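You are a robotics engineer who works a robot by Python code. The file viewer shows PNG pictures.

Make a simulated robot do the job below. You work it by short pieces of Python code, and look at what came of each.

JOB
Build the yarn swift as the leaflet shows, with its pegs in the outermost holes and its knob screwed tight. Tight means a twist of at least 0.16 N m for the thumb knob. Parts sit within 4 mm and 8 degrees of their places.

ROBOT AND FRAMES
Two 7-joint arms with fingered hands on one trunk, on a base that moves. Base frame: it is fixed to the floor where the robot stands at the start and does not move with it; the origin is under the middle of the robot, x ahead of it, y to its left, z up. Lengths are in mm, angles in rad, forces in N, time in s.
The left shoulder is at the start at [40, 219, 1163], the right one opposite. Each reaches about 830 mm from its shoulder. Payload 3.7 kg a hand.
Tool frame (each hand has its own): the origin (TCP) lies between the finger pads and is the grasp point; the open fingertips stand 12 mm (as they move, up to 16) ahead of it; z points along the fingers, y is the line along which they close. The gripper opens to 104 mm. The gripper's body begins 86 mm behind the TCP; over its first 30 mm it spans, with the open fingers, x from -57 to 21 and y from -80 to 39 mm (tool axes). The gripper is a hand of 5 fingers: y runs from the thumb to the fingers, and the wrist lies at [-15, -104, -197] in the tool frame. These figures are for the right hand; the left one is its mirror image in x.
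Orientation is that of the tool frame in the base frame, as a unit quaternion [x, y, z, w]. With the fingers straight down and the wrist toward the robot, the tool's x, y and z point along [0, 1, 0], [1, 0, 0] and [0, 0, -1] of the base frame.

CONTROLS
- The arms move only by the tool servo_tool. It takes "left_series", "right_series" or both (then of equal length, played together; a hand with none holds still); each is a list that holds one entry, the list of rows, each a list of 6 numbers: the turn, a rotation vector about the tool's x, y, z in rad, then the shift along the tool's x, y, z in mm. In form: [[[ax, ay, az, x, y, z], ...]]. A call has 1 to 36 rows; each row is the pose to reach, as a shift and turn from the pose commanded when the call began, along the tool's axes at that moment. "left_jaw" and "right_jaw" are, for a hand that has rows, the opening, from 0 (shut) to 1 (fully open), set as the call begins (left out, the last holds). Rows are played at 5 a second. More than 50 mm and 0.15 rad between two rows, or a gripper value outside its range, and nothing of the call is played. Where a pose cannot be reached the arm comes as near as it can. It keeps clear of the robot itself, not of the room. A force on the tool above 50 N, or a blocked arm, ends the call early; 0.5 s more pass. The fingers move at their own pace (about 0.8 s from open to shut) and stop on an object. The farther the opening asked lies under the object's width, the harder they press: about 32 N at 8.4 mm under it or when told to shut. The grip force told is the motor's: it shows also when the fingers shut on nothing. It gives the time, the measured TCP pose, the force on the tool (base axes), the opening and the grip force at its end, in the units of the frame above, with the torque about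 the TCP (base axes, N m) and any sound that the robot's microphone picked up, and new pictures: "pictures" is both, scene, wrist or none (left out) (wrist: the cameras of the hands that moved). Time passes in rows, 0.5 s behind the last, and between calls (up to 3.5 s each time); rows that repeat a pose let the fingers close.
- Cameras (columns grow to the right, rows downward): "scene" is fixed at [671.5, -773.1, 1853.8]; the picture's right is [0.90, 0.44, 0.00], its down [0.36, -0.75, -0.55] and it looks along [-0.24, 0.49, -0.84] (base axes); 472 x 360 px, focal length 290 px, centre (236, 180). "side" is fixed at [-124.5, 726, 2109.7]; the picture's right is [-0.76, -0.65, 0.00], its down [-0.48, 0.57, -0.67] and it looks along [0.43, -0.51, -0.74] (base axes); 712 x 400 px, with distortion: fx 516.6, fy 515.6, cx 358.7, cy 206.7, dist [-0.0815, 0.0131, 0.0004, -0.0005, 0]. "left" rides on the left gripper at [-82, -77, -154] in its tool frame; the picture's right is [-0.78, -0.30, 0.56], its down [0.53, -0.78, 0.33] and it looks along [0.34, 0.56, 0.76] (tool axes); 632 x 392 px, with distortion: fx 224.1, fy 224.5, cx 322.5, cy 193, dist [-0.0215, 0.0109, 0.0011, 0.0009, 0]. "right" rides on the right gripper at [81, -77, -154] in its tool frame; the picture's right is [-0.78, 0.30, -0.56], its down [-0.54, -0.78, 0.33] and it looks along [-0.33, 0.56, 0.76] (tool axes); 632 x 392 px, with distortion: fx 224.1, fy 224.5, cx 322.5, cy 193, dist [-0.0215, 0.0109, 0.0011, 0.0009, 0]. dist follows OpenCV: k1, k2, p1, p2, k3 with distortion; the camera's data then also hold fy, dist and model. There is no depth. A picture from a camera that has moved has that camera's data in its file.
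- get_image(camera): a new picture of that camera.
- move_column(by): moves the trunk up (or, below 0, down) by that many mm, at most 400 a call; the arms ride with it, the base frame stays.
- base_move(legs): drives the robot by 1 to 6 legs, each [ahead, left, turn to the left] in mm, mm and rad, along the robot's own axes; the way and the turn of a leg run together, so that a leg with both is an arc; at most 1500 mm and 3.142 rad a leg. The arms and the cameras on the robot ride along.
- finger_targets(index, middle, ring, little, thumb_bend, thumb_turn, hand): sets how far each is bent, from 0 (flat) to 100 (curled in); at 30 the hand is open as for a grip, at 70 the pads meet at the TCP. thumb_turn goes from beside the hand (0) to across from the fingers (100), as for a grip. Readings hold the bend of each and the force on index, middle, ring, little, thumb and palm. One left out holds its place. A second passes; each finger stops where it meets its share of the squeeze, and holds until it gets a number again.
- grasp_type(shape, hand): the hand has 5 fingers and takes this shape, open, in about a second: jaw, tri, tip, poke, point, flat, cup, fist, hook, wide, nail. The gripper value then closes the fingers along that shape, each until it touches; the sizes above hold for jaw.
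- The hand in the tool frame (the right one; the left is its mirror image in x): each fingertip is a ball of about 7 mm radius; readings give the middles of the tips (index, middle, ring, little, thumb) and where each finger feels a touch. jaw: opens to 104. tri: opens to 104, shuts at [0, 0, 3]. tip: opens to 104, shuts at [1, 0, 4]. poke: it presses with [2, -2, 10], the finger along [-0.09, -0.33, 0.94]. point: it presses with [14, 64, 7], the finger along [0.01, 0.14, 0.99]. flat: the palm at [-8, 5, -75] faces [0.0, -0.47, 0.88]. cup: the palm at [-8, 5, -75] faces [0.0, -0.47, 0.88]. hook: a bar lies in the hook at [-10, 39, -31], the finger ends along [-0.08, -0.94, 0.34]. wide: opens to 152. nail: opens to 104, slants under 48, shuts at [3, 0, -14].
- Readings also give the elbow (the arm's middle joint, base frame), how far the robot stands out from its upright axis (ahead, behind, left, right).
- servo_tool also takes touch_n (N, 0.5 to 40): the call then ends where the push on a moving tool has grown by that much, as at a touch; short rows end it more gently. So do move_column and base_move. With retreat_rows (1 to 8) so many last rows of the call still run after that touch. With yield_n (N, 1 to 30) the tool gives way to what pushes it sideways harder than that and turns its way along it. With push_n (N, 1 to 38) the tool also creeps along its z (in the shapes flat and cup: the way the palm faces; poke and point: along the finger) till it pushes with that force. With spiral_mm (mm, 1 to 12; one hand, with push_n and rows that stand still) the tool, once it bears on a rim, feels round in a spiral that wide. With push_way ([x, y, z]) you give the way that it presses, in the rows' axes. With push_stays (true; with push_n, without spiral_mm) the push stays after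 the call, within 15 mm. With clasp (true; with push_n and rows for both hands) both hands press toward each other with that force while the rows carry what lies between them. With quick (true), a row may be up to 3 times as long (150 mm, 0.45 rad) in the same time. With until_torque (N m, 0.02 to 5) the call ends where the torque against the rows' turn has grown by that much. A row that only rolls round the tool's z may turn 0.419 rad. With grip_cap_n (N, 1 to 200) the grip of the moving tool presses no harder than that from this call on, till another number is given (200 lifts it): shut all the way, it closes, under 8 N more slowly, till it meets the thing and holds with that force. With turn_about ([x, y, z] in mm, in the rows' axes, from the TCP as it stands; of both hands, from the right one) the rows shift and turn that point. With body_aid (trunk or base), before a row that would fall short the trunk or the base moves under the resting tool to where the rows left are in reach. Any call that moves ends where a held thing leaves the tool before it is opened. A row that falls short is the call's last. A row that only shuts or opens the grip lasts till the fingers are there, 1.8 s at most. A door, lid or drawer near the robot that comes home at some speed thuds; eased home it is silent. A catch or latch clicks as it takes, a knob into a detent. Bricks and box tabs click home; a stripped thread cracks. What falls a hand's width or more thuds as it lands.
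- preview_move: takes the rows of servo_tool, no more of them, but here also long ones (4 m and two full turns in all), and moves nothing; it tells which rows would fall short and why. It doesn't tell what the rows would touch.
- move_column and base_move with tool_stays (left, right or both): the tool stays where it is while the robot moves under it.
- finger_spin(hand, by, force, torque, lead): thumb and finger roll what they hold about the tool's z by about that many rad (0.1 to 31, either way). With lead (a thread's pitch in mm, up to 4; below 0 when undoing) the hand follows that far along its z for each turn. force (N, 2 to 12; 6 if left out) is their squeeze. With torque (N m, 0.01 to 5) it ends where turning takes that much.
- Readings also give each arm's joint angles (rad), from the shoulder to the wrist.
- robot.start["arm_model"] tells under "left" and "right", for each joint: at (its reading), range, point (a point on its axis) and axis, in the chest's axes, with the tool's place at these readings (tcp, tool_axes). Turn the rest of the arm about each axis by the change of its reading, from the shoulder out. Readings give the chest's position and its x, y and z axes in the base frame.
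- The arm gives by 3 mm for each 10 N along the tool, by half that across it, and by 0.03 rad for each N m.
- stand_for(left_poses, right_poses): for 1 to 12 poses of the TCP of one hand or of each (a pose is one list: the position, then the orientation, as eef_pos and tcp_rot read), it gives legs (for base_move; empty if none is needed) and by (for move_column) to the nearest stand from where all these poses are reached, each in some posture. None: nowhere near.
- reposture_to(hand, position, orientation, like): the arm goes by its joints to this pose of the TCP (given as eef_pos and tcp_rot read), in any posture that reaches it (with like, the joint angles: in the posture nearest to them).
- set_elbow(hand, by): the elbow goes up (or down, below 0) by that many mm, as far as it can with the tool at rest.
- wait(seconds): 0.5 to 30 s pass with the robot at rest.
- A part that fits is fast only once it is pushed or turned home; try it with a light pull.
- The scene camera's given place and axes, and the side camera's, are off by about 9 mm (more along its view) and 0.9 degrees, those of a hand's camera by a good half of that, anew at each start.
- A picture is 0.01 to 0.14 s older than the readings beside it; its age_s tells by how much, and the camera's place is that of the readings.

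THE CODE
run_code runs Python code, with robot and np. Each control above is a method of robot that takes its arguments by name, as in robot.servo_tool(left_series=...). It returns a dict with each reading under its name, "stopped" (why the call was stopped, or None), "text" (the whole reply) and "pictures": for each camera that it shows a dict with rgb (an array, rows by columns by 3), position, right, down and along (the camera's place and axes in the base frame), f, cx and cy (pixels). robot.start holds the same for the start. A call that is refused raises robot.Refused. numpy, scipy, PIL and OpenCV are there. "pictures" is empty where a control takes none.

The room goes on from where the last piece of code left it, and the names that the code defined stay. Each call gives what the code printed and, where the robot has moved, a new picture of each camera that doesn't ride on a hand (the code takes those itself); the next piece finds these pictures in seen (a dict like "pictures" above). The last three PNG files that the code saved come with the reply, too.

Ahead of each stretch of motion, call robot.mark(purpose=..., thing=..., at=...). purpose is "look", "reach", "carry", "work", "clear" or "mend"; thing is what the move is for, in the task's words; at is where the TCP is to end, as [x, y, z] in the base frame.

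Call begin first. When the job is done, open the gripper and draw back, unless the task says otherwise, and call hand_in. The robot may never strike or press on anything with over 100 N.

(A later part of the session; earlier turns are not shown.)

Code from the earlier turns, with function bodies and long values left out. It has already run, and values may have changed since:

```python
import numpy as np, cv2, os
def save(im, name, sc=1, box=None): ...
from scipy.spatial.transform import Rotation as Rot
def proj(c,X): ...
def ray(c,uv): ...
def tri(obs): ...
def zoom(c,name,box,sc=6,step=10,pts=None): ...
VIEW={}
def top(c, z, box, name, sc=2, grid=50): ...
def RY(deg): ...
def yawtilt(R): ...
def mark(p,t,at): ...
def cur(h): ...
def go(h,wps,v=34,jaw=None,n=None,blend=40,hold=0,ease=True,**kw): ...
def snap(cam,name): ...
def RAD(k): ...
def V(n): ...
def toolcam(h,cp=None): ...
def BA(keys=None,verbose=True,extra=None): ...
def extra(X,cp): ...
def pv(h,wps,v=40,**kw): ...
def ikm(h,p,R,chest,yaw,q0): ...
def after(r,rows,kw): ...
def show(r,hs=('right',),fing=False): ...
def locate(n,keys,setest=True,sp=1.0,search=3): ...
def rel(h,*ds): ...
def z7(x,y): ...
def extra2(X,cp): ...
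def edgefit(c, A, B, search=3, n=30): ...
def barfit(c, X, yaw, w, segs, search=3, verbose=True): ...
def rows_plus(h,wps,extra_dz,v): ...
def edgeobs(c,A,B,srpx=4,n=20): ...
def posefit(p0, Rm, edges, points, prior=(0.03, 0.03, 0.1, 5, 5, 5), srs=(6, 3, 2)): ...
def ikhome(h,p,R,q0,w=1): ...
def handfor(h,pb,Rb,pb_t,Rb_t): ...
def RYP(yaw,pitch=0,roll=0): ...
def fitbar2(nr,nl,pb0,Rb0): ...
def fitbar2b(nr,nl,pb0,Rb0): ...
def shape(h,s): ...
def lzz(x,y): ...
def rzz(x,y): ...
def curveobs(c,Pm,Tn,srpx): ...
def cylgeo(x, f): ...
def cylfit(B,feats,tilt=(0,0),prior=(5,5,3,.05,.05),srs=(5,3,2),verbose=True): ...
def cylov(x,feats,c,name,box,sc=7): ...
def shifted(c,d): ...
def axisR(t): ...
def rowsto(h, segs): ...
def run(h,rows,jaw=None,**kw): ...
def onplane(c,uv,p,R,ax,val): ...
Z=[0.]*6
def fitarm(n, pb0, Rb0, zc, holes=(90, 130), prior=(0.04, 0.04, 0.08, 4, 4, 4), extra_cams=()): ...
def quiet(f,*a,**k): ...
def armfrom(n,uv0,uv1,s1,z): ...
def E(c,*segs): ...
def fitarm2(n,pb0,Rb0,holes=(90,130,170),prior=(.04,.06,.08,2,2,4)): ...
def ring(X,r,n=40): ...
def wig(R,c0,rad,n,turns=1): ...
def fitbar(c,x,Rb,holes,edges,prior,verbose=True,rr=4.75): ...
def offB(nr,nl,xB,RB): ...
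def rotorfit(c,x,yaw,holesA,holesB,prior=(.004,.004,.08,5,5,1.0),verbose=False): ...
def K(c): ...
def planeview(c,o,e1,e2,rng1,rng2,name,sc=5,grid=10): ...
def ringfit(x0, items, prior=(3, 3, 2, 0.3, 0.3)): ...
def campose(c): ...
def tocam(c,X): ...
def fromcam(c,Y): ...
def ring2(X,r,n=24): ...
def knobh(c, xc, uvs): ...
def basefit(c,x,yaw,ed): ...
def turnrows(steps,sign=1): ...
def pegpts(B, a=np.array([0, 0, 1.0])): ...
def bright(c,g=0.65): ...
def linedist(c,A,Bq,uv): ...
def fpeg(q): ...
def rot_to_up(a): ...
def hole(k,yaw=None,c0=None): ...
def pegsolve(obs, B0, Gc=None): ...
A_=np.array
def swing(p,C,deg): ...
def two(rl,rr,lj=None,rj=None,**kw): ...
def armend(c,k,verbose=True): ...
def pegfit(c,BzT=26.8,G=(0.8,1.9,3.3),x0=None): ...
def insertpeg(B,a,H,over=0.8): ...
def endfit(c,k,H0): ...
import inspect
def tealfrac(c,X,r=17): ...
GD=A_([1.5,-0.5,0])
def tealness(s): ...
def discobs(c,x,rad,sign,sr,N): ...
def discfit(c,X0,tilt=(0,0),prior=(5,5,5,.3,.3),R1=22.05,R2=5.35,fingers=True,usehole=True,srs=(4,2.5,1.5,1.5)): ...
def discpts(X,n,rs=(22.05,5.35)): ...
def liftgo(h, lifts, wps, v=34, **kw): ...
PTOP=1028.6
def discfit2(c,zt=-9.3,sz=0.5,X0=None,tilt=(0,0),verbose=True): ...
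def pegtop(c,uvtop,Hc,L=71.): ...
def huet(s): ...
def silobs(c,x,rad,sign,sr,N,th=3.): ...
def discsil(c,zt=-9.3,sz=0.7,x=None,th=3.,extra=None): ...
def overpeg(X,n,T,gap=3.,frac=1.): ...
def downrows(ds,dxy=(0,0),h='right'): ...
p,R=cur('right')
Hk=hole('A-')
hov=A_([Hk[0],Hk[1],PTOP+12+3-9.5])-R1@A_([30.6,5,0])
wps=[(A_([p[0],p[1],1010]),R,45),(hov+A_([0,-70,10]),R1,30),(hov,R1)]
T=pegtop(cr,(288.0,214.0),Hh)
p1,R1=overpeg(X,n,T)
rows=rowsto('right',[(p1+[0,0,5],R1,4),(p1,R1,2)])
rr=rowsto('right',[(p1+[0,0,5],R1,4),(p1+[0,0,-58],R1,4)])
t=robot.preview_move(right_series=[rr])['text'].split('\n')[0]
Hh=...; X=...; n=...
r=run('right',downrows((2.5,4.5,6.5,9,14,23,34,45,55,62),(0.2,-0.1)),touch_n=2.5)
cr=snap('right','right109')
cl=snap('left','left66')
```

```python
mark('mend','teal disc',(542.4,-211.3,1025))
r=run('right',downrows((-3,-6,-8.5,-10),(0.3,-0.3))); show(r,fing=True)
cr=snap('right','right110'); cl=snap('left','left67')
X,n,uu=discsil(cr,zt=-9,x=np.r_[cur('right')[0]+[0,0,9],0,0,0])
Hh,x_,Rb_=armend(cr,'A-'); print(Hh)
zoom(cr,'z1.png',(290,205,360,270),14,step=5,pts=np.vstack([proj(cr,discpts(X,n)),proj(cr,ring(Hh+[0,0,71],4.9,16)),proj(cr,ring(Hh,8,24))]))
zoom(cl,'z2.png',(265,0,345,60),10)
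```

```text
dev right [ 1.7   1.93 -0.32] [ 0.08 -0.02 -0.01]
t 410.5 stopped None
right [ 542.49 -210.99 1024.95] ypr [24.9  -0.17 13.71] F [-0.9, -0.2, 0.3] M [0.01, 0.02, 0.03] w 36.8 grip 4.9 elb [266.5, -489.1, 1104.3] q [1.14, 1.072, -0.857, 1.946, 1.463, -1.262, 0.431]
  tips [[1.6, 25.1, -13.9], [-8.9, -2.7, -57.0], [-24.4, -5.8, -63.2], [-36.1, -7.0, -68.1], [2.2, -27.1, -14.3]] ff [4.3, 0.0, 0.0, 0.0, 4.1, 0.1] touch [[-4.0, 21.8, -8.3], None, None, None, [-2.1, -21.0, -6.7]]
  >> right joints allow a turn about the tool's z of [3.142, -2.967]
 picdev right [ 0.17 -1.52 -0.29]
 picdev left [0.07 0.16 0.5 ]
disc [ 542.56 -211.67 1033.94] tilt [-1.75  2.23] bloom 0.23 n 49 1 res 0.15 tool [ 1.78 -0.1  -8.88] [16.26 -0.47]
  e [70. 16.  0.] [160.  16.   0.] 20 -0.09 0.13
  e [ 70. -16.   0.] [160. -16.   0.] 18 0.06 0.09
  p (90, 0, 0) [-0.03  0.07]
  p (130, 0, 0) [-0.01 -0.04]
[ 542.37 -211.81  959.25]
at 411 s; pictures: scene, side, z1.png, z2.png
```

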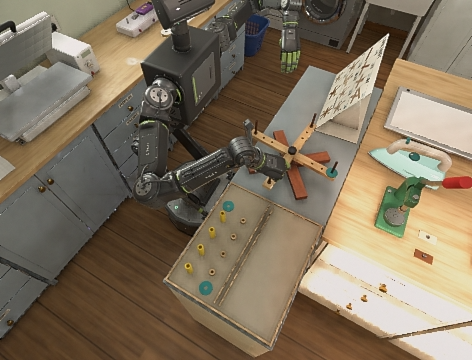

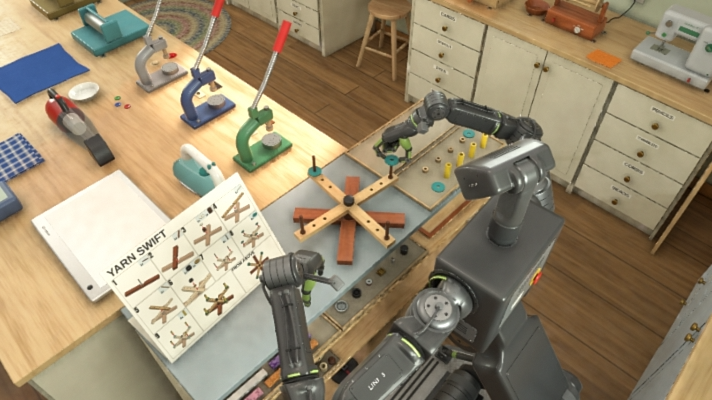

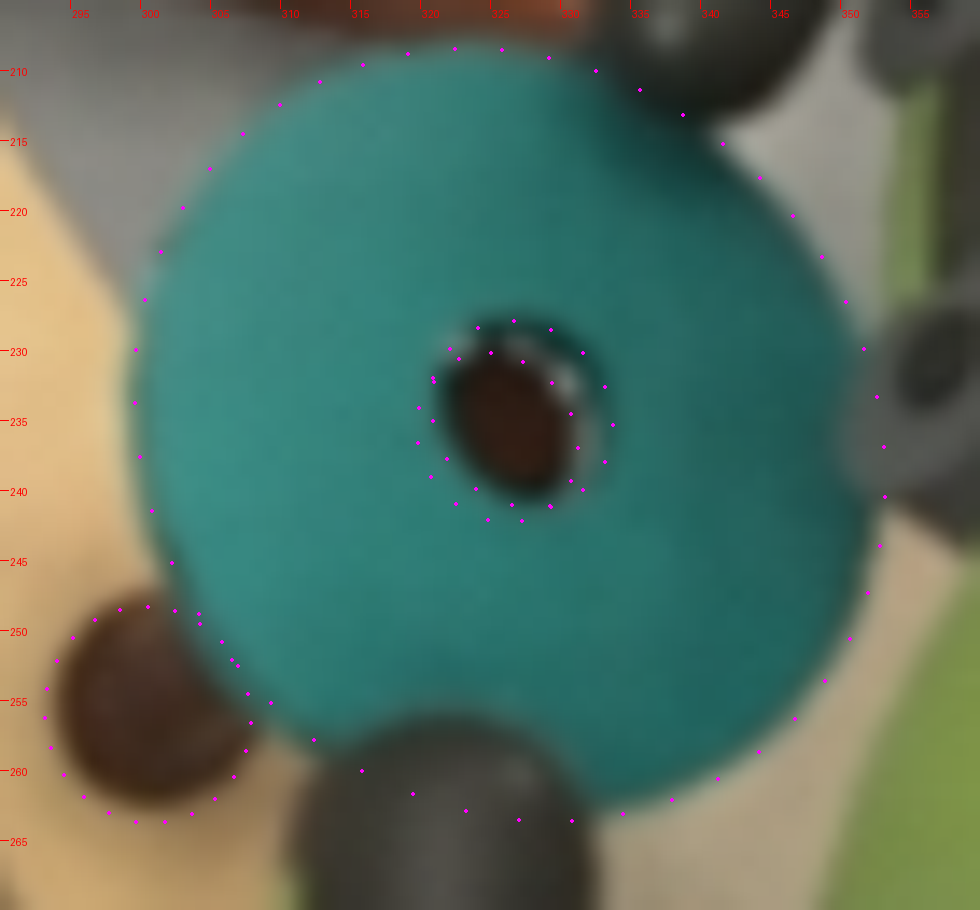

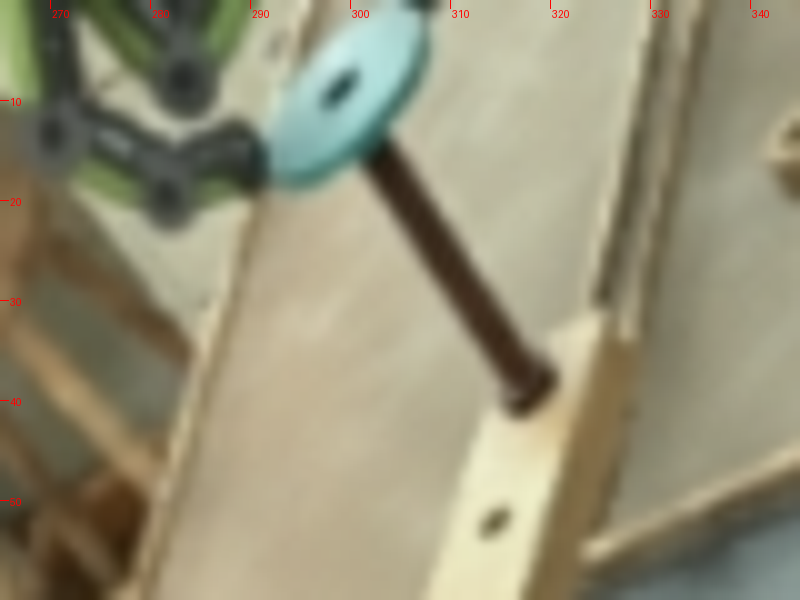

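```python
c9=V('right109'); X9,n9,_=discsil(c9,zt=-9.5,x=np.r_[c9['tcp'][0]+[0,0,9],0,0,0])
zoom(c9,'z1.png',(312,220,342,250),30,step=2,pts=np.vstack([proj(c9,discpts(X9,n9,(5.35,))),proj(c9,discpts(X9-3*n9,n9,(5.35,)))]))
zoom(V('left60'),'z2.png',(285,0,315,25),30,step=2)
zoom(cl,'z3.png',(285,0,315,25),30,step=2)
print(cr['position']-X, (proj(cr,X+[1,0,0])-proj(cr,X)),(proj(cr,X+[0,1,0])-proj(cr,X)),(proj(cr,X+[0,0,1])-proj(cr,X)))
print((proj(cl,X+[1,0,0])-proj(cl,X)),(proj(cl,X+[0,1,0])-proj(cl,X)),(proj(cl,X+[0,0,1])-proj(cl,X)))
```

```text
disc [ 541.66 -211.5  1024.7 ] tilt [-1.08  1.02] bloom 0.23 n 50 2 res 0.16 tool [ 2.02 -0.25 -9.47] [14.9  -0.39]
[-84.31   8.06 155.86] [[ 0.81 -0.8 ]] [[-0.87 -0.96]] [[ 0.48 -0.39]]
[[-0.36  0.26]] [[-0.07  0.3 ]] [[-0.29 -0.45]]
at 411 s; pictures: z1.png, z2.png, z3.png
```

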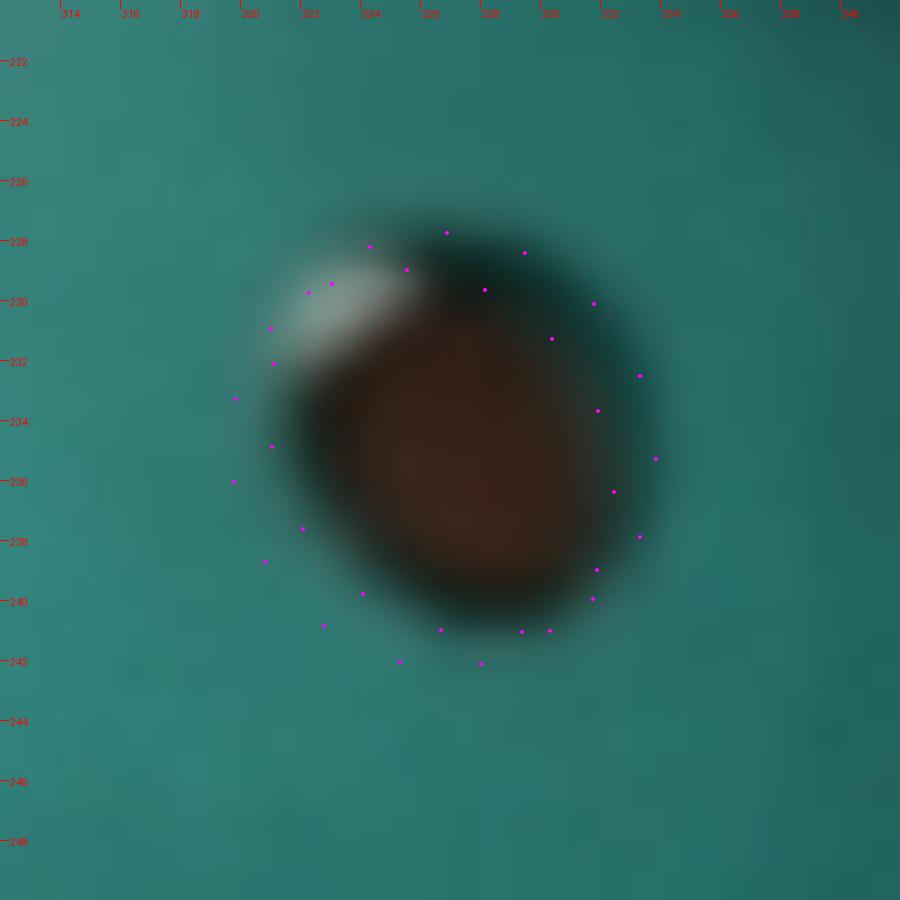

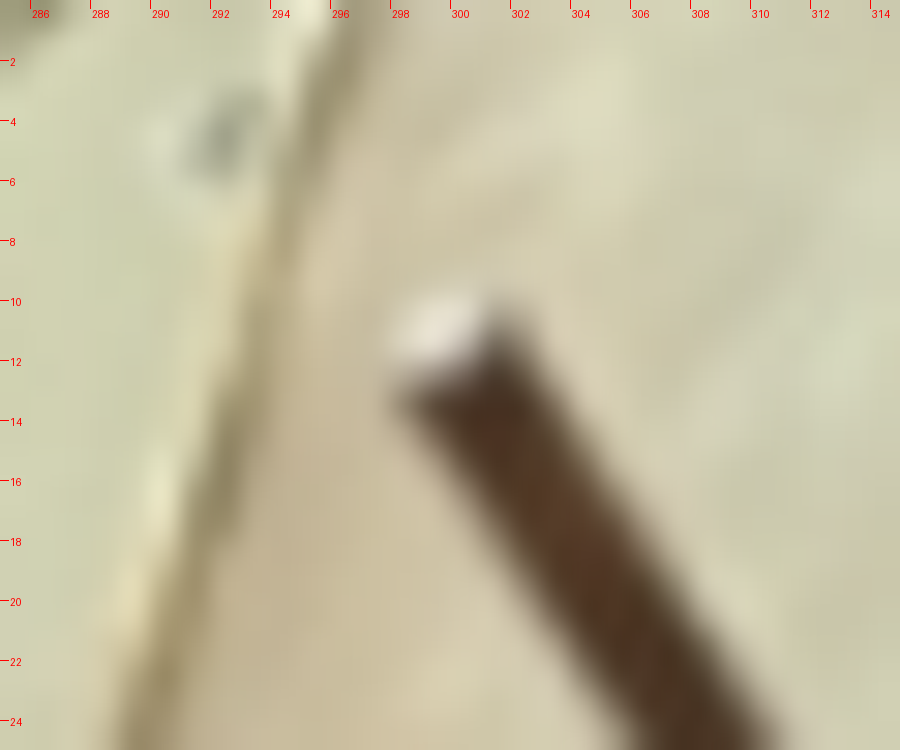

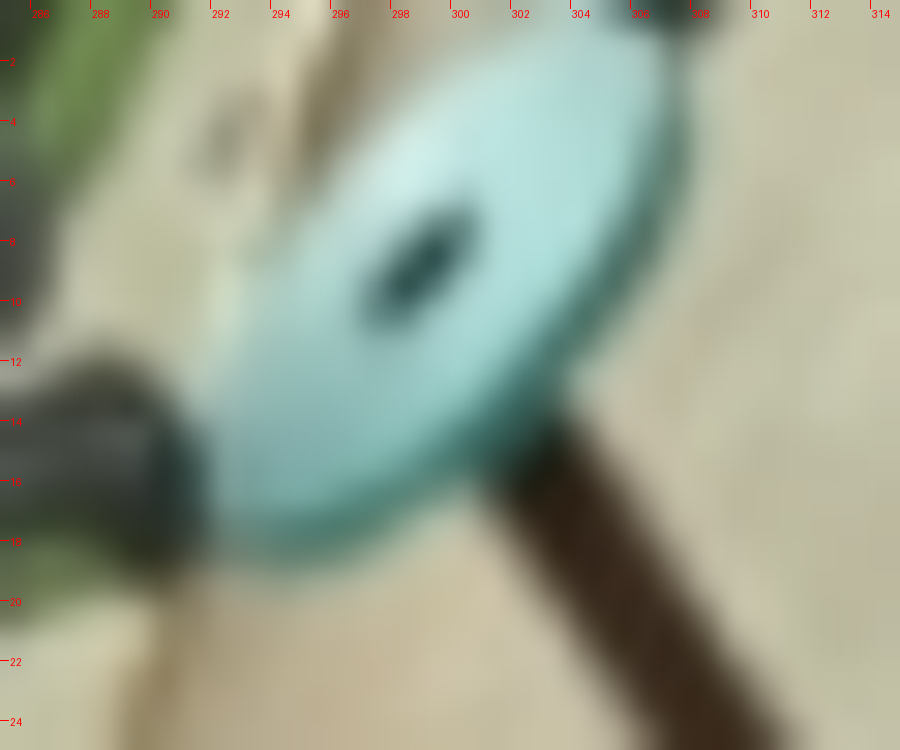

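```python
mark('carry','teal disc',(543,-212,966))
r=run('right',downrows((0.3,1.8,3.3,4.8,6.5,9,14,23,34,45,54,59),(0.6,-0.8)),touch_n=2.0); show(r,fing=True)
cr=snap('right','right111'); cl=snap('left','left68')
zoom(cr,'z1.png',(260,175,400,290),7,step=10)
zoom(cl,'z2.png',(265,0,345,60),10)
```

```text
dev right [ 1.78 -0.93 -1.39] [ 0.04 -0.02 -0.01]
t 414.3 stopped None
right [ 543.5  -212.27  965.59] ypr [24.91 -0.19 13.74] F [-0.1, -0.7, -0.2] M [-0.02, 0.0, -0.04] w 36.8 grip 4.9 elb [253.8, -493.1, 1088.2] q [1.004, 1.091, -0.895, 1.951, 1.381, -1.122, 0.4]
  tips [[1.6, 25.1, -13.9], [-8.9, -2.7, -57.0], [-24.4, -5.8, -63.2], [-36.1, -7.0, -68.1], [2.2, -27.1, -14.3]] ff [4.2, 0.0, 0.0, 0.0, 4.0, 0.0] touch [[-3.2, 20.9, -7.7], None, None, None, [-2.1, -20.6, -7.7]]
  >> right joints allow a turn about the tool's z of [3.142, -3.142]
 picdev right [-0.22 -1.74 -0.96]
 picdev left [-0.03  0.15  0.47]
at 414 s; pictures: scene, side, z1.png, z2.png
```

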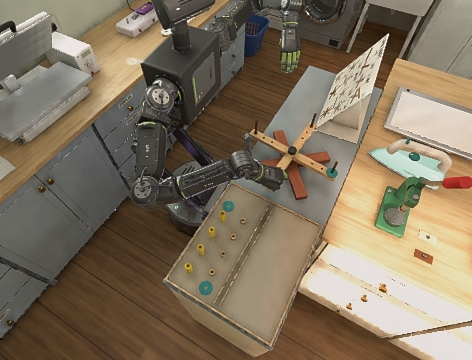

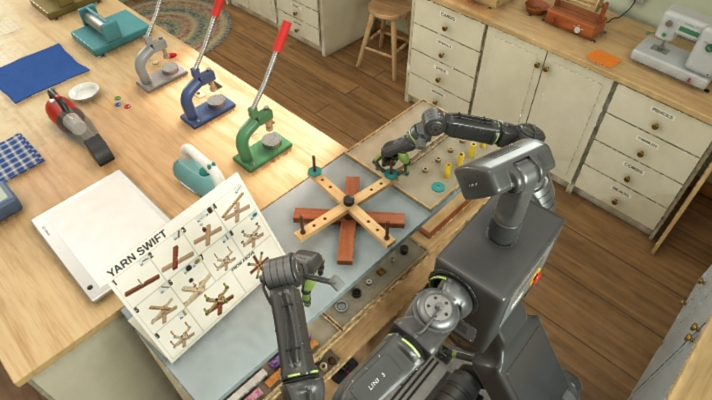

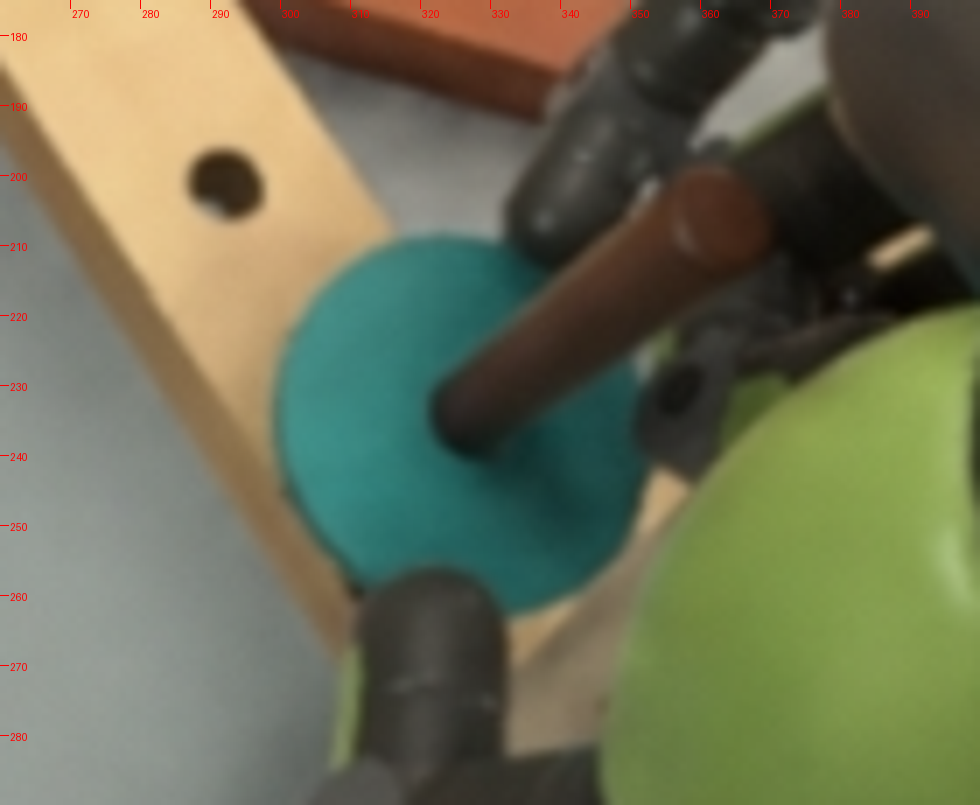

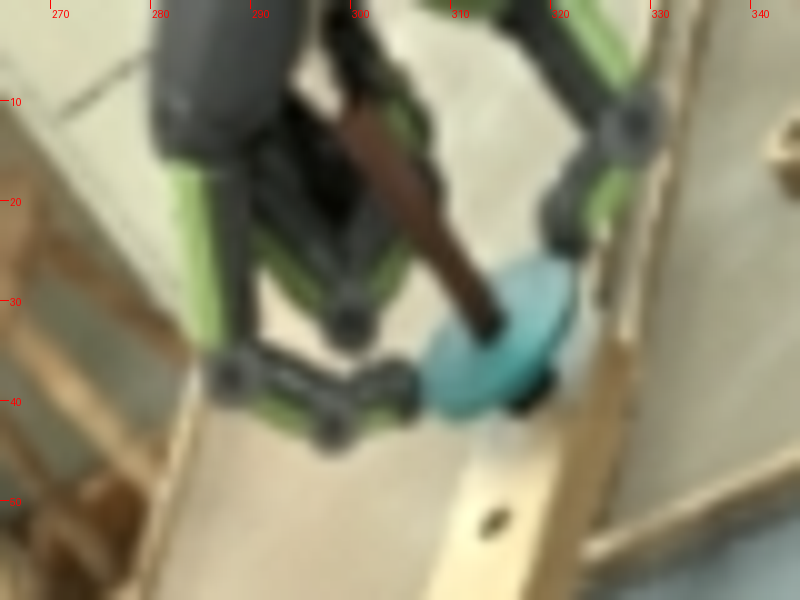

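```python
p,R=cur('right')
mark('clear','teal disc',p+[0,0,80])
r=run('right',[Z]*2,jaw=0.46); show(r,fing=True)
cr=snap('right','right112'); cl=snap('left','left69')
p,R=cur('right'); tw=p+cr['tips'][[0,4]]@R.T
zoom(cr,'z1.png',(270,140,410,340),5,step=10,pts=proj(cr,tw))
zoom(cl,'z2.png',(275,0,345,55),14,step=5,pts=proj(cl,tw))
top(V('right105'),888.4,(440,600,-700,-560),'z3.png',6,10)
```

```text
dev right [ 1.24 -0.42 -0.62] [ 0.05 -0.02 -0.02]
t 415.8 stopped None
right [ 543.67 -212.65  965.32] ypr [24.91 -0.18 13.73] F [0.0, -1.6, 0.1] M [0.02, -0.01, -0.01] w 47.6 grip 0.0 elb [253.8, -493.1, 1088.2] q [1.004, 1.091, -0.894, 1.953, 1.381, -1.124, 0.4]
  tips [[1.4, 31.4, -14.3], [-9.2, -4.0, -47.4], [-24.5, -7.7, -57.5], [-35.8, -9.0, -63.4], [-0.2, -31.6, -13.9]] ff [0.1, 0.1, 0.1, 0.1, 0.0, 0.1] touch None
  >> right_mean force [0.12, 0.05, -0.02]
  >> right joints allow a turn about the tool's z of [3.142, -3.142]
 picdev right [-0.57 -1.35 -0.38]
at 416 s; pictures: scene, side, z1.png, z2.png, z3.png
```

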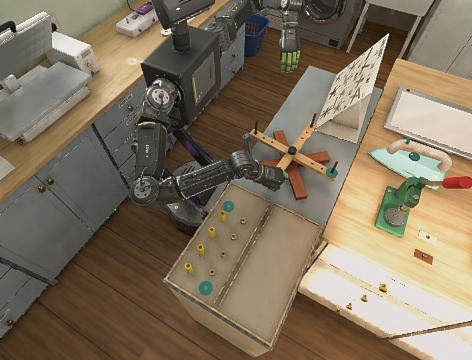

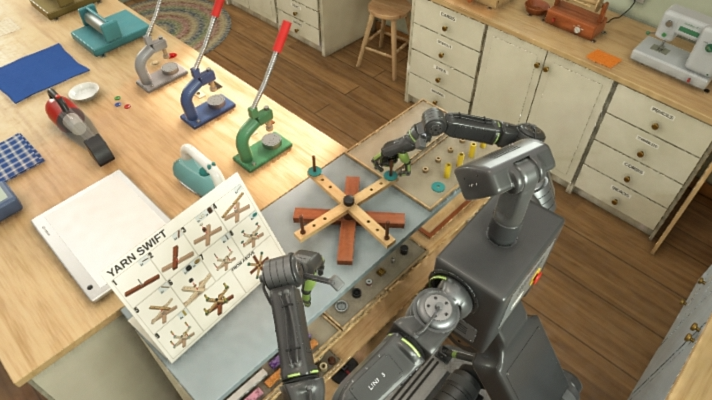

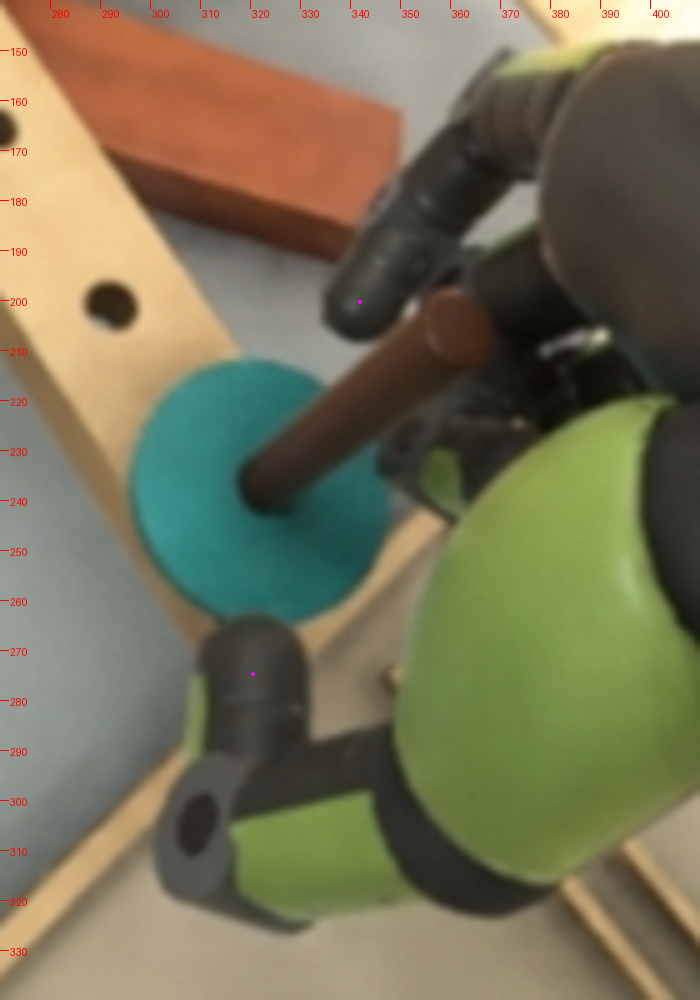

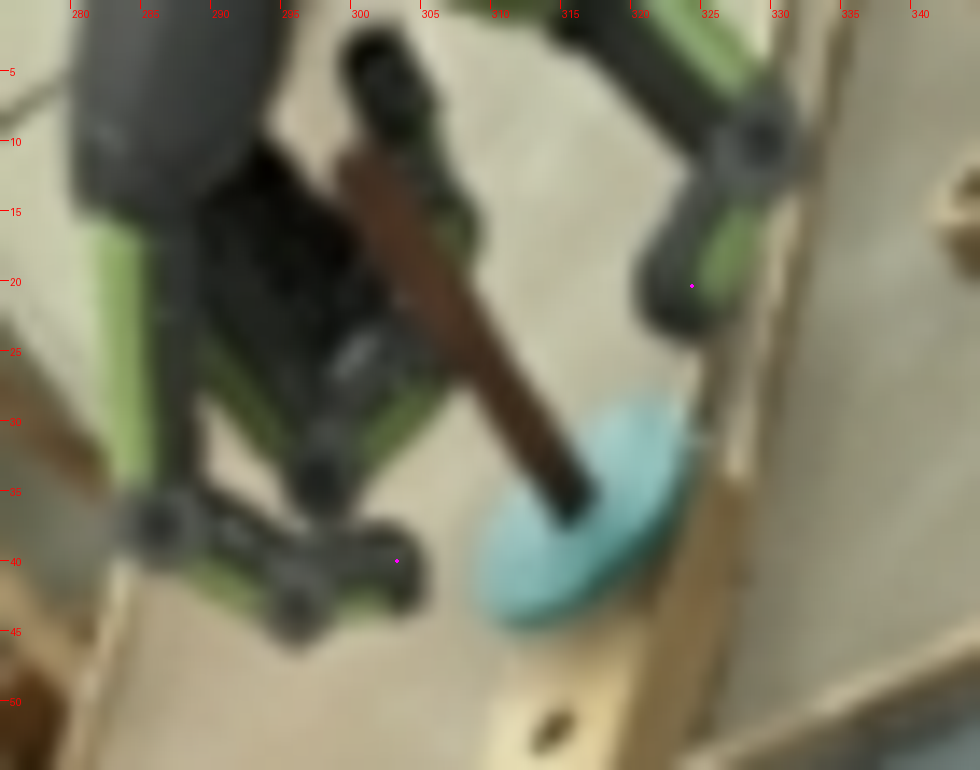

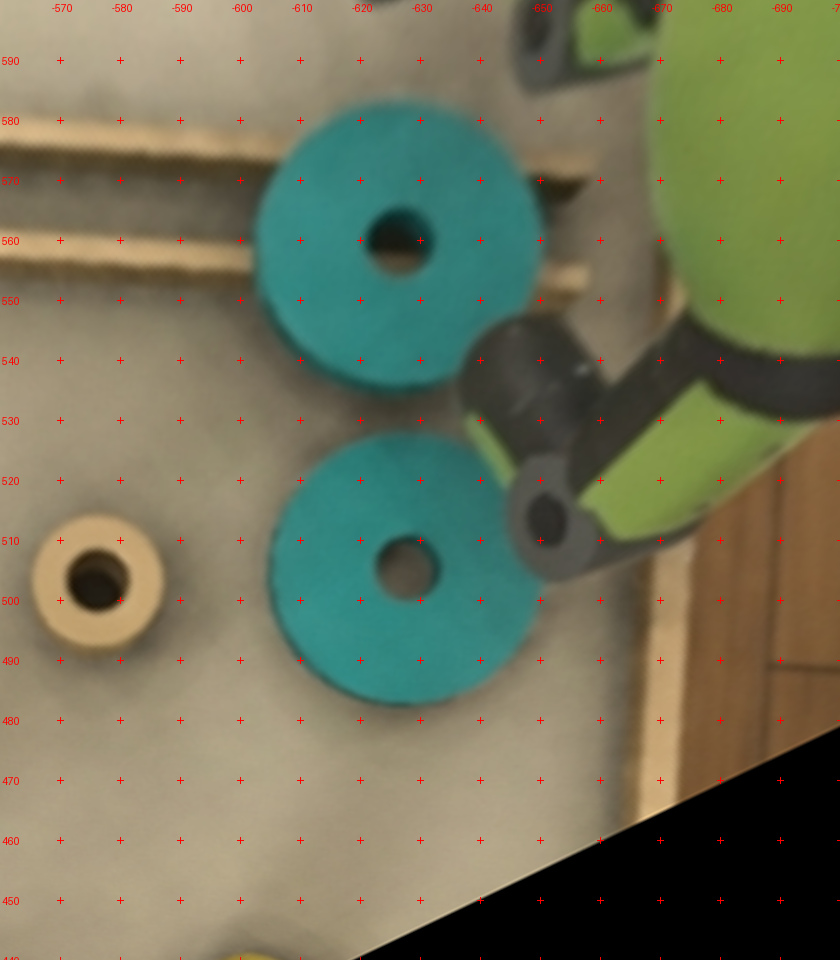

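```python
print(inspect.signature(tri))
def tri2(c1,u1,c2,u2):
    a1,d1=ray(c1,A_(u1,float)); a2,d2=ray(c2,A_(u2,float))
    s_=np.linalg.lstsq(np.c_[d1,-d2],a2-a1,rcond=None)[0]; P1=a1+s_[0]*d1; P2=a2+s_[1]*d2
    return P1,np.linalg.norm(P1-P2)
for nm,ur,ul in(('DIP',(344.5,181),(296.2+.5,43.4-.5)),('IP',(309.5,305),(329.4+.5,10-.5)),('PIP',(365.5,158),(286.3+.5,37.5-.5))):
    P,e=tri2(cr,ur,cl,ul); print(nm,R.T@(P-p),round(e,1))
for nme in('right105','right106','right99'):
    X2,n2,_=discfit(V(nme),A_([505,-627,891.3]),prior=(5,5,.1,.003,.003))
```

```text
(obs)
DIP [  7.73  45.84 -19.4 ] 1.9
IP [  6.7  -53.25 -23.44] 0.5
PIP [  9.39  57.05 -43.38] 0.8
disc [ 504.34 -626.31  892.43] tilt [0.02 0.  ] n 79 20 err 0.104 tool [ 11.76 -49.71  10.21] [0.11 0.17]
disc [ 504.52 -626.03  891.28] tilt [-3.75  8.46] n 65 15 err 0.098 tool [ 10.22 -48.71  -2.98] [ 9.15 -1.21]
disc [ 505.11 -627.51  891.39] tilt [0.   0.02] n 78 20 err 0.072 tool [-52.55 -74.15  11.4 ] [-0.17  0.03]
at 416 s; pictures: none, as the robot has not moved
```

```python
R45=RY(45)
tp=A_([504.7,-626.6,894.])-R45@GD
wps=[(p+[0,0,88],R,22),(tp+[0,0,85],R45,35),(tp,R45)]
t=pv('right',wps); print(t)
if t.startswith('every'):
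    mark('reach','teal disc',tp-[0,0,11.5])
    r=go('right',wps,v=40); show(r,fing=True)
    cr=snap('right','right113')
    X,n,uu=discfit(cr,A_([504.7,-626.6,891.3]),prior=(5,5,2,.003,.003))
    zoom(cr,'z1.png',(250,150,400,340),5,pts=uu)
```

```text
every row is in reach
 dev right [0.69 2.01 1.5 ] [ 0.04  0.11 -0.03]
t 420.4 stopped None
right [ 506.45 -626.32  894.74] ypr [44.98  0.02  0.06] F [0.1, -0.7, 0.9] M [-0.02, 0.01, 0.01] w 47.6 grip 0.0 elb [233.9, -505.1, 1103.8] q [1.012, 1.175, -0.723, 0.562, 1.833, -1.517, -1.506]
  tips [[1.4, 31.4, -14.3], [-9.2, -4.0, -47.4], [-24.8, -7.3, -56.2], [-35.7, -8.0, -62.4], [-0.2, -31.6, -13.9]] ff [0.0, 0.1, 0.0, 0.0, 0.1, 0.1] touch None
  >> right joints allow a turn about the tool's z of [3.491, 0.0]
 picdev right [-0.17  0.1  -0.25]
disc [ 504.51 -626.58  891.65] tilt [0.77 0.14] n 79 20 err 0.123 tool [ 1.12 -1.53  3.01] [-0.36  0.55]
at 420 s; pictures: scene, side, z1.png
```

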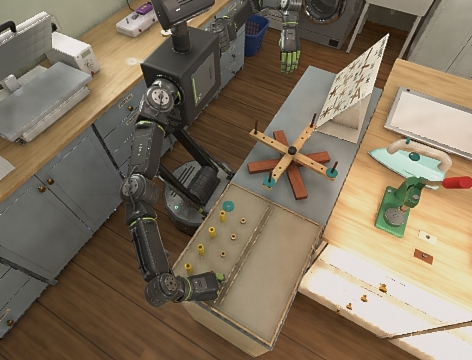

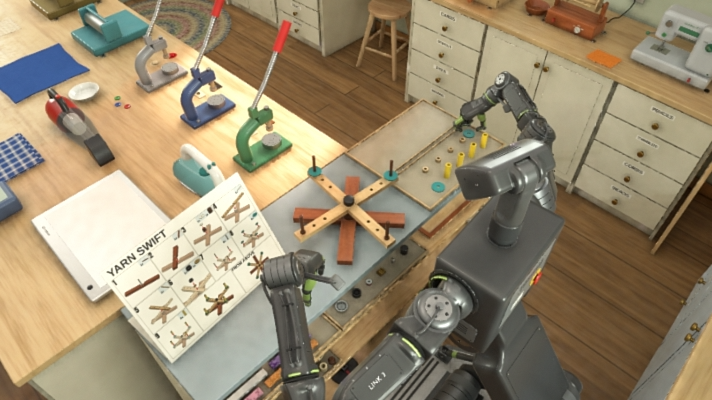

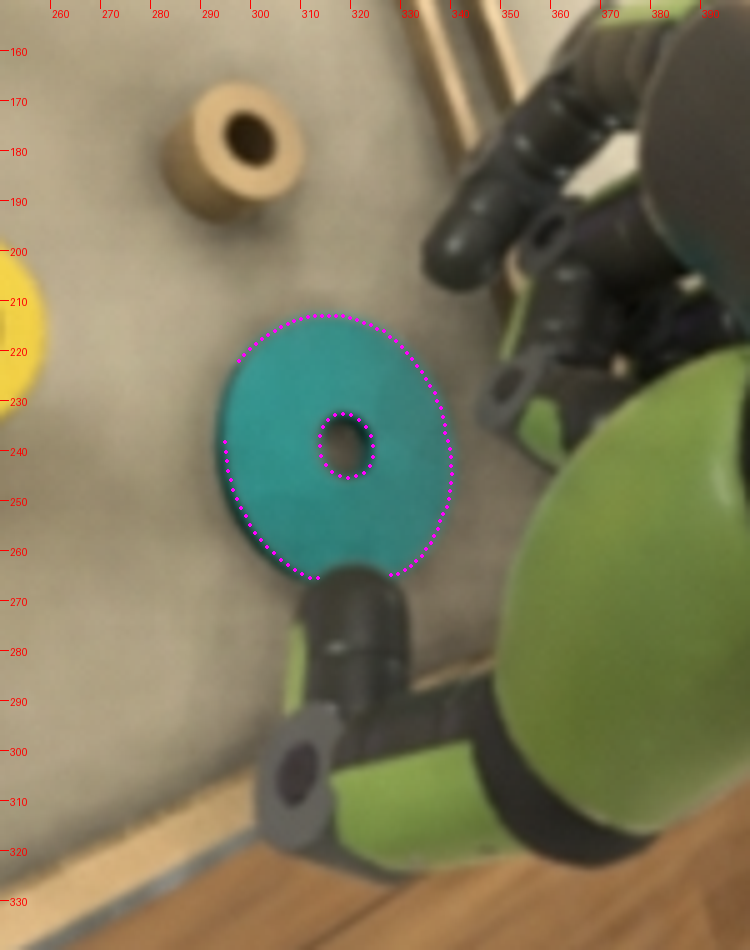

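```python
rows=[[0,0,0,-0.1,-1.0,d] for d in (5,9,11.5,13,14.5)]
t=robot.preview_move(right_series=[rows])['text'].split('\n')[0]; print(t)
if t.startswith('every'):
    r=run('right',rows,touch_n=2.5); show(r,fing=True)
    if cur('right')[0][2]<884.5:
        r=run('right',[Z]*4,jaw=0,grip_cap_n=5,push_n=2.5); show(r,fing=True)
    cr=snap('right','right114')
    X,n,uu=discfit(cr,X)
    zoom(cr,'z1.png',(270,180,390,290),8,pts=uu)
```

```text
every row is in reach
 dev right [0.07 0.27 0.01] [ 0.04 -0.03 -0.05]
t 422.3 stopped stopped in row 5 (right hand): the force on the tool changed by as much as was asked; the commanded pose now lies on the row's line, as far along as the tool got
right [ 505.76 -626.96  881.7 ] ypr [45.    0.08  0.1 ] F [-0.3, -0.9, 1.5] M [0.01, -0.03, -0.01] w 47.1 grip 0.2 elb [234.1, -503.9, 1098.7] q [0.993, 1.159, -0.717, 0.534, 1.834, -1.503, -1.536]
  tips [[1.4, 31.4, -14.3], [-9.2, -4.0, -47.4], [-24.8, -7.3, -56.2], [-35.7, -8.0, -62.4], [1.3, -30.9, -14.1]] ff [0.5, 0.1, 0.0, 0.1, 0.7, 0.0] touch [[4.2, 28.0, -5.5], None, None, None, [-2.4, -24.8, -6.9]]
  >> right joints allow a turn about the tool's z of [3.491, 0.0]
 dev right [-0.36 -0.24  0.1 ] [ 0.03 -0.02 -0.03]
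t 423.9 stopped None
right [ 505.4 -627.2  881.8] ypr [44.98  0.05  0.1 ] F [0.8, 0.2, 3.1] M [-0.03, 0.02, -0.01] w 36.9 grip 5.4 elb [234.1, -503.9, 1098.7] q [0.993, 1.159, -0.717, 0.531, 1.834, -1.503, -1.536]
  tips [[2.2, 25.0, -14.4], [-8.5, -4.1, -56.5], [-25.1, -7.1, -61.6], [-35.9, -7.2, -68.0], [1.8, -27.3, -15.3]] ff [5.0, 0.0, 0.0, 0.0, 5.8, 0.1] touch [[0.5, 21.3, -9.3], None, None, None, [-0.8, -22.8, -8.1]]
  >> right_mean force [-0.26, -0.59, 2.64]
  >> right joints allow a turn about the tool's z of [3.491, 0.0]
 picdev right [ 0.4  -0.57  0.82]
disc [ 505.26 -626.85  891.13] tilt [-0.62 -0.02] n 43 20 err 0.059 tool [ 0.7   0.2  -8.92] [ 0.51 -0.53]
at 424 s; pictures: scene, side, z1.png
```

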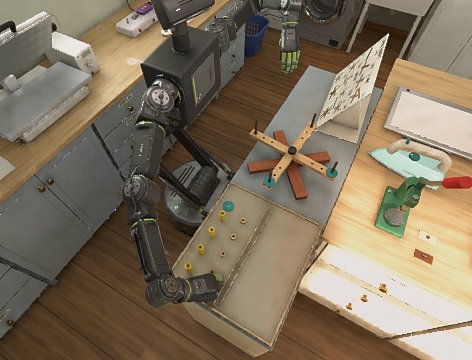

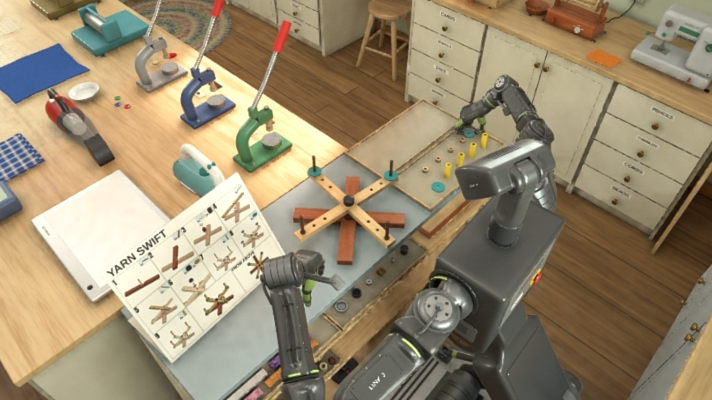

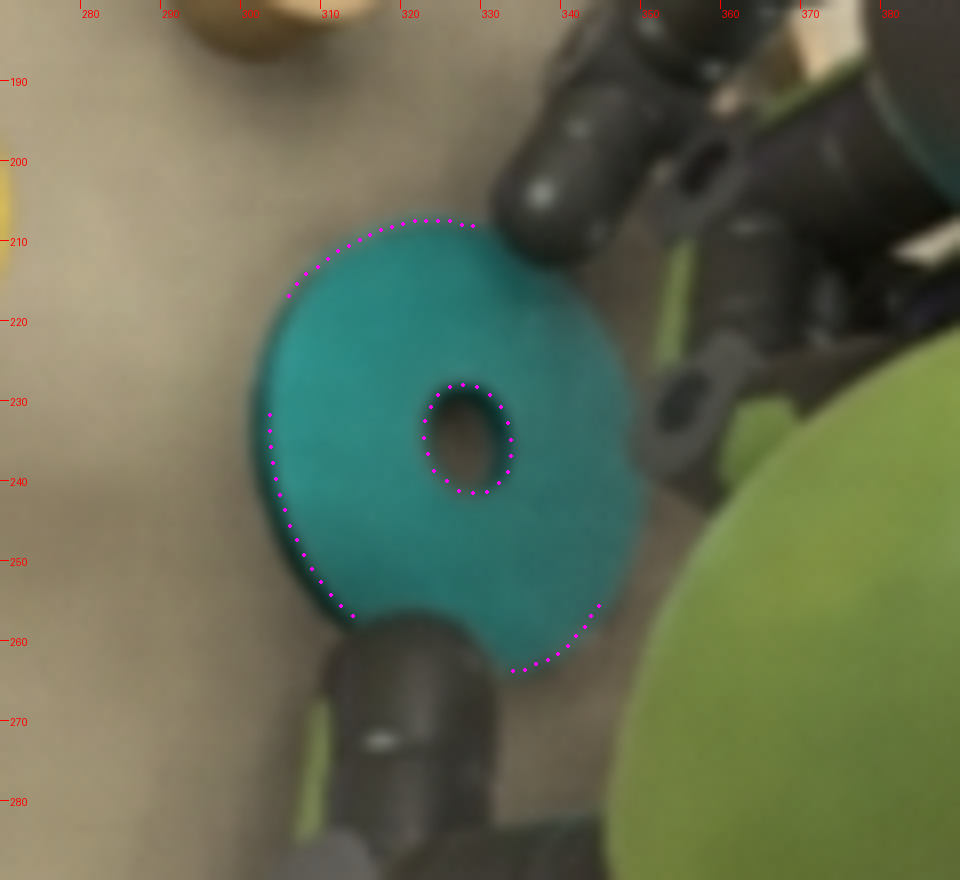

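```python
RC0=A_([569.9,-44.3,957.6]); ryaw=-9.4
for k in('A+','A-','B+','B-'): print(k,hole(k))
for nme,(cam,c) in VIEW.items():
    if cam=='right' and 'tcp' in c and c['tcp'][0][1]>80 and c['tcp'][0][0]>550: print(nme,c['tcp'][0],yawtilt(c['tcp'][1]))
p,R=cur('right'); Hk=hole('A+')
for yw in(15,25,35,45):
    R1=RY(yw); Rt=R1@Rot.from_rotvec([0,np.radians(13.5),0]).as_matrix()
    hov=A_([Hk[0],Hk[1],PTOP+12+3-9])-R1@A_([30.6,5,0])
    wps=[(A_([p[0],p[1],1030]),R,45),(A_([560,-230,1062]),R1,40),(hov+A_([0,-60,10]),R1,30),(hov,R1,0),(A_([Hk[0],Hk[1],1025]),Rt,0),(A_([Hk[0],Hk[1],965]),Rt)]
    print(yw,yawtilt(Rt),pv('right',wps,v=45))
```

```text
A+ [597.67 123.42 957.6 ]
A- [ 542.13 -212.02  957.6 ]
B+ [737.62 -72.07 957.6 ]
B- [402.18 -16.53 957.6 ]
right85 [ 595.04  122.78 1003.04] [32.86  0.09 -0.06]
right86 [593.97 121.64 983.97] [33.06 -1.38  2.06]
right87 [594.22 121.5  984.21] [33.14 -1.37  2.08]
15 [15.   0.  13.5] every row is in reach
25 [25.   0.  13.5] every row is in reach
35 [35.   0.  13.5] every row is in reach
45 [45.   0.  13.5] every row is in reach
at 424 s; pictures: scene, side
```

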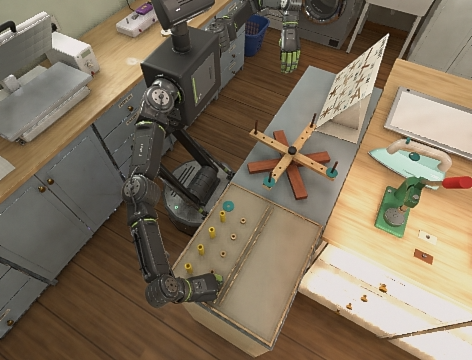

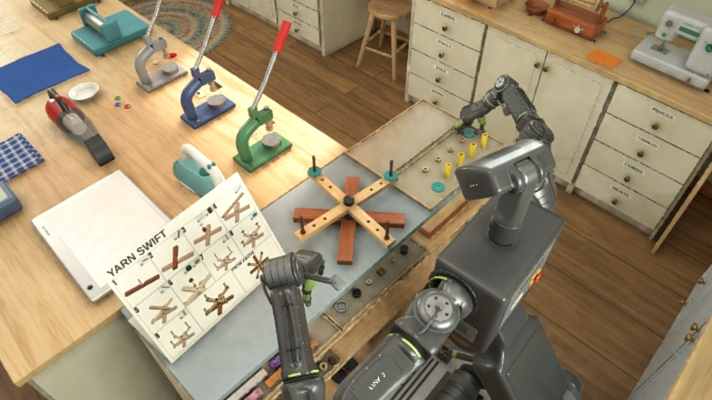

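```python
R1=RY(25)
hov=A_([Hk[0]-1,Hk[1]-0.5,PTOP+12+3-9])-R1@A_([30.6,5,0])
wps=[(A_([p[0],p[1],1030]),R,50),(A_([560,-230,1062]),R1,40),(hov+A_([-5,-60,12]),R1,30),(hov,R1)]
rows=liftgo('right',(4,11,22,38),wps,v=38); print(len(rows))
t=robot.preview_move(right_series=[rows])['text'].split('\n')[0]; print(t)
if t.startswith('every'):
    mark('carry','teal disc',(Hk[0],Hk[1],966))
    r=run('right',rows); show(r,fing=True)
    cr=snap('right','right115'); cl=snap('left','left70')
    X,n,uu=discsil(cr,zt=-8.8)
    try:
        Hh,x_,Rb_=armend(cr,'A+'); print(Hh)
    except Exception as e: print(e); Hh=Hk
    zoom(cr,'z1.png',(220,170,380,350),5,step=10,pts=np.vstack([uu,proj(cr,ring(Hh+[0,0,71],4.9,16)),proj(cr,ring(Hh,8,24))]))
    save(cl,'z2.png')
```

```text
28
every row is in reach
 dev right [-2.17  1.73 -2.2 ] [-0.12 -0.19  0.32]
t 430.7 stopped None
right [ 603.83   94.05 1033.35] ypr [25.19 -0.07 -0.11] F [0.0, -0.8, -0.2] M [-0.03, -0.01, 0.03] w 37.0 grip 5.1 elb [426.6, -226.8, 1128.5] q [1.433, 0.082, -1.168, 1.466, 0.894, -1.501, 0.803]
  tips [[2.2, 25.0, -14.4], [-8.7, -3.3, -57.0], [-24.8, -5.7, -63.9], [-37.0, -5.8, -69.3], [1.8, -27.3, -15.3]] ff [4.0, 0.0, 0.0, 0.1, 4.1, 0.0] touch [[-3.4, 21.3, -8.6], None, None, None, [-1.6, -20.4, -7.0]]
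  >> right joints allow a turn about the tool's z of [1.396, -1.571]
 picdev right [-1.26  0.29 -1.15]
 picdev left [ 0.3   0.95 -0.37]
disc [ 602.85   95.16 1041.48] tilt [-4.16  9.18] bloom 0.08 n 68 20 res 0.2 tool [ 1.12 -0.04 -8.56] [9.84 0.21]
  e [70. 16.  0.] [160.  16.   0.] 20 0.0 0.22
  e [ 70. -16.   0.] [160. -16.   0.] 20 -0.05 0.07
  p (90, 0, 0) [-0.06 -0.01]
  p (130, 0, 0) [0.09 0.  ]
[596.16 124.12 958.12]
at 431 s; pictures: scene, side, z1.png, z2.png
```

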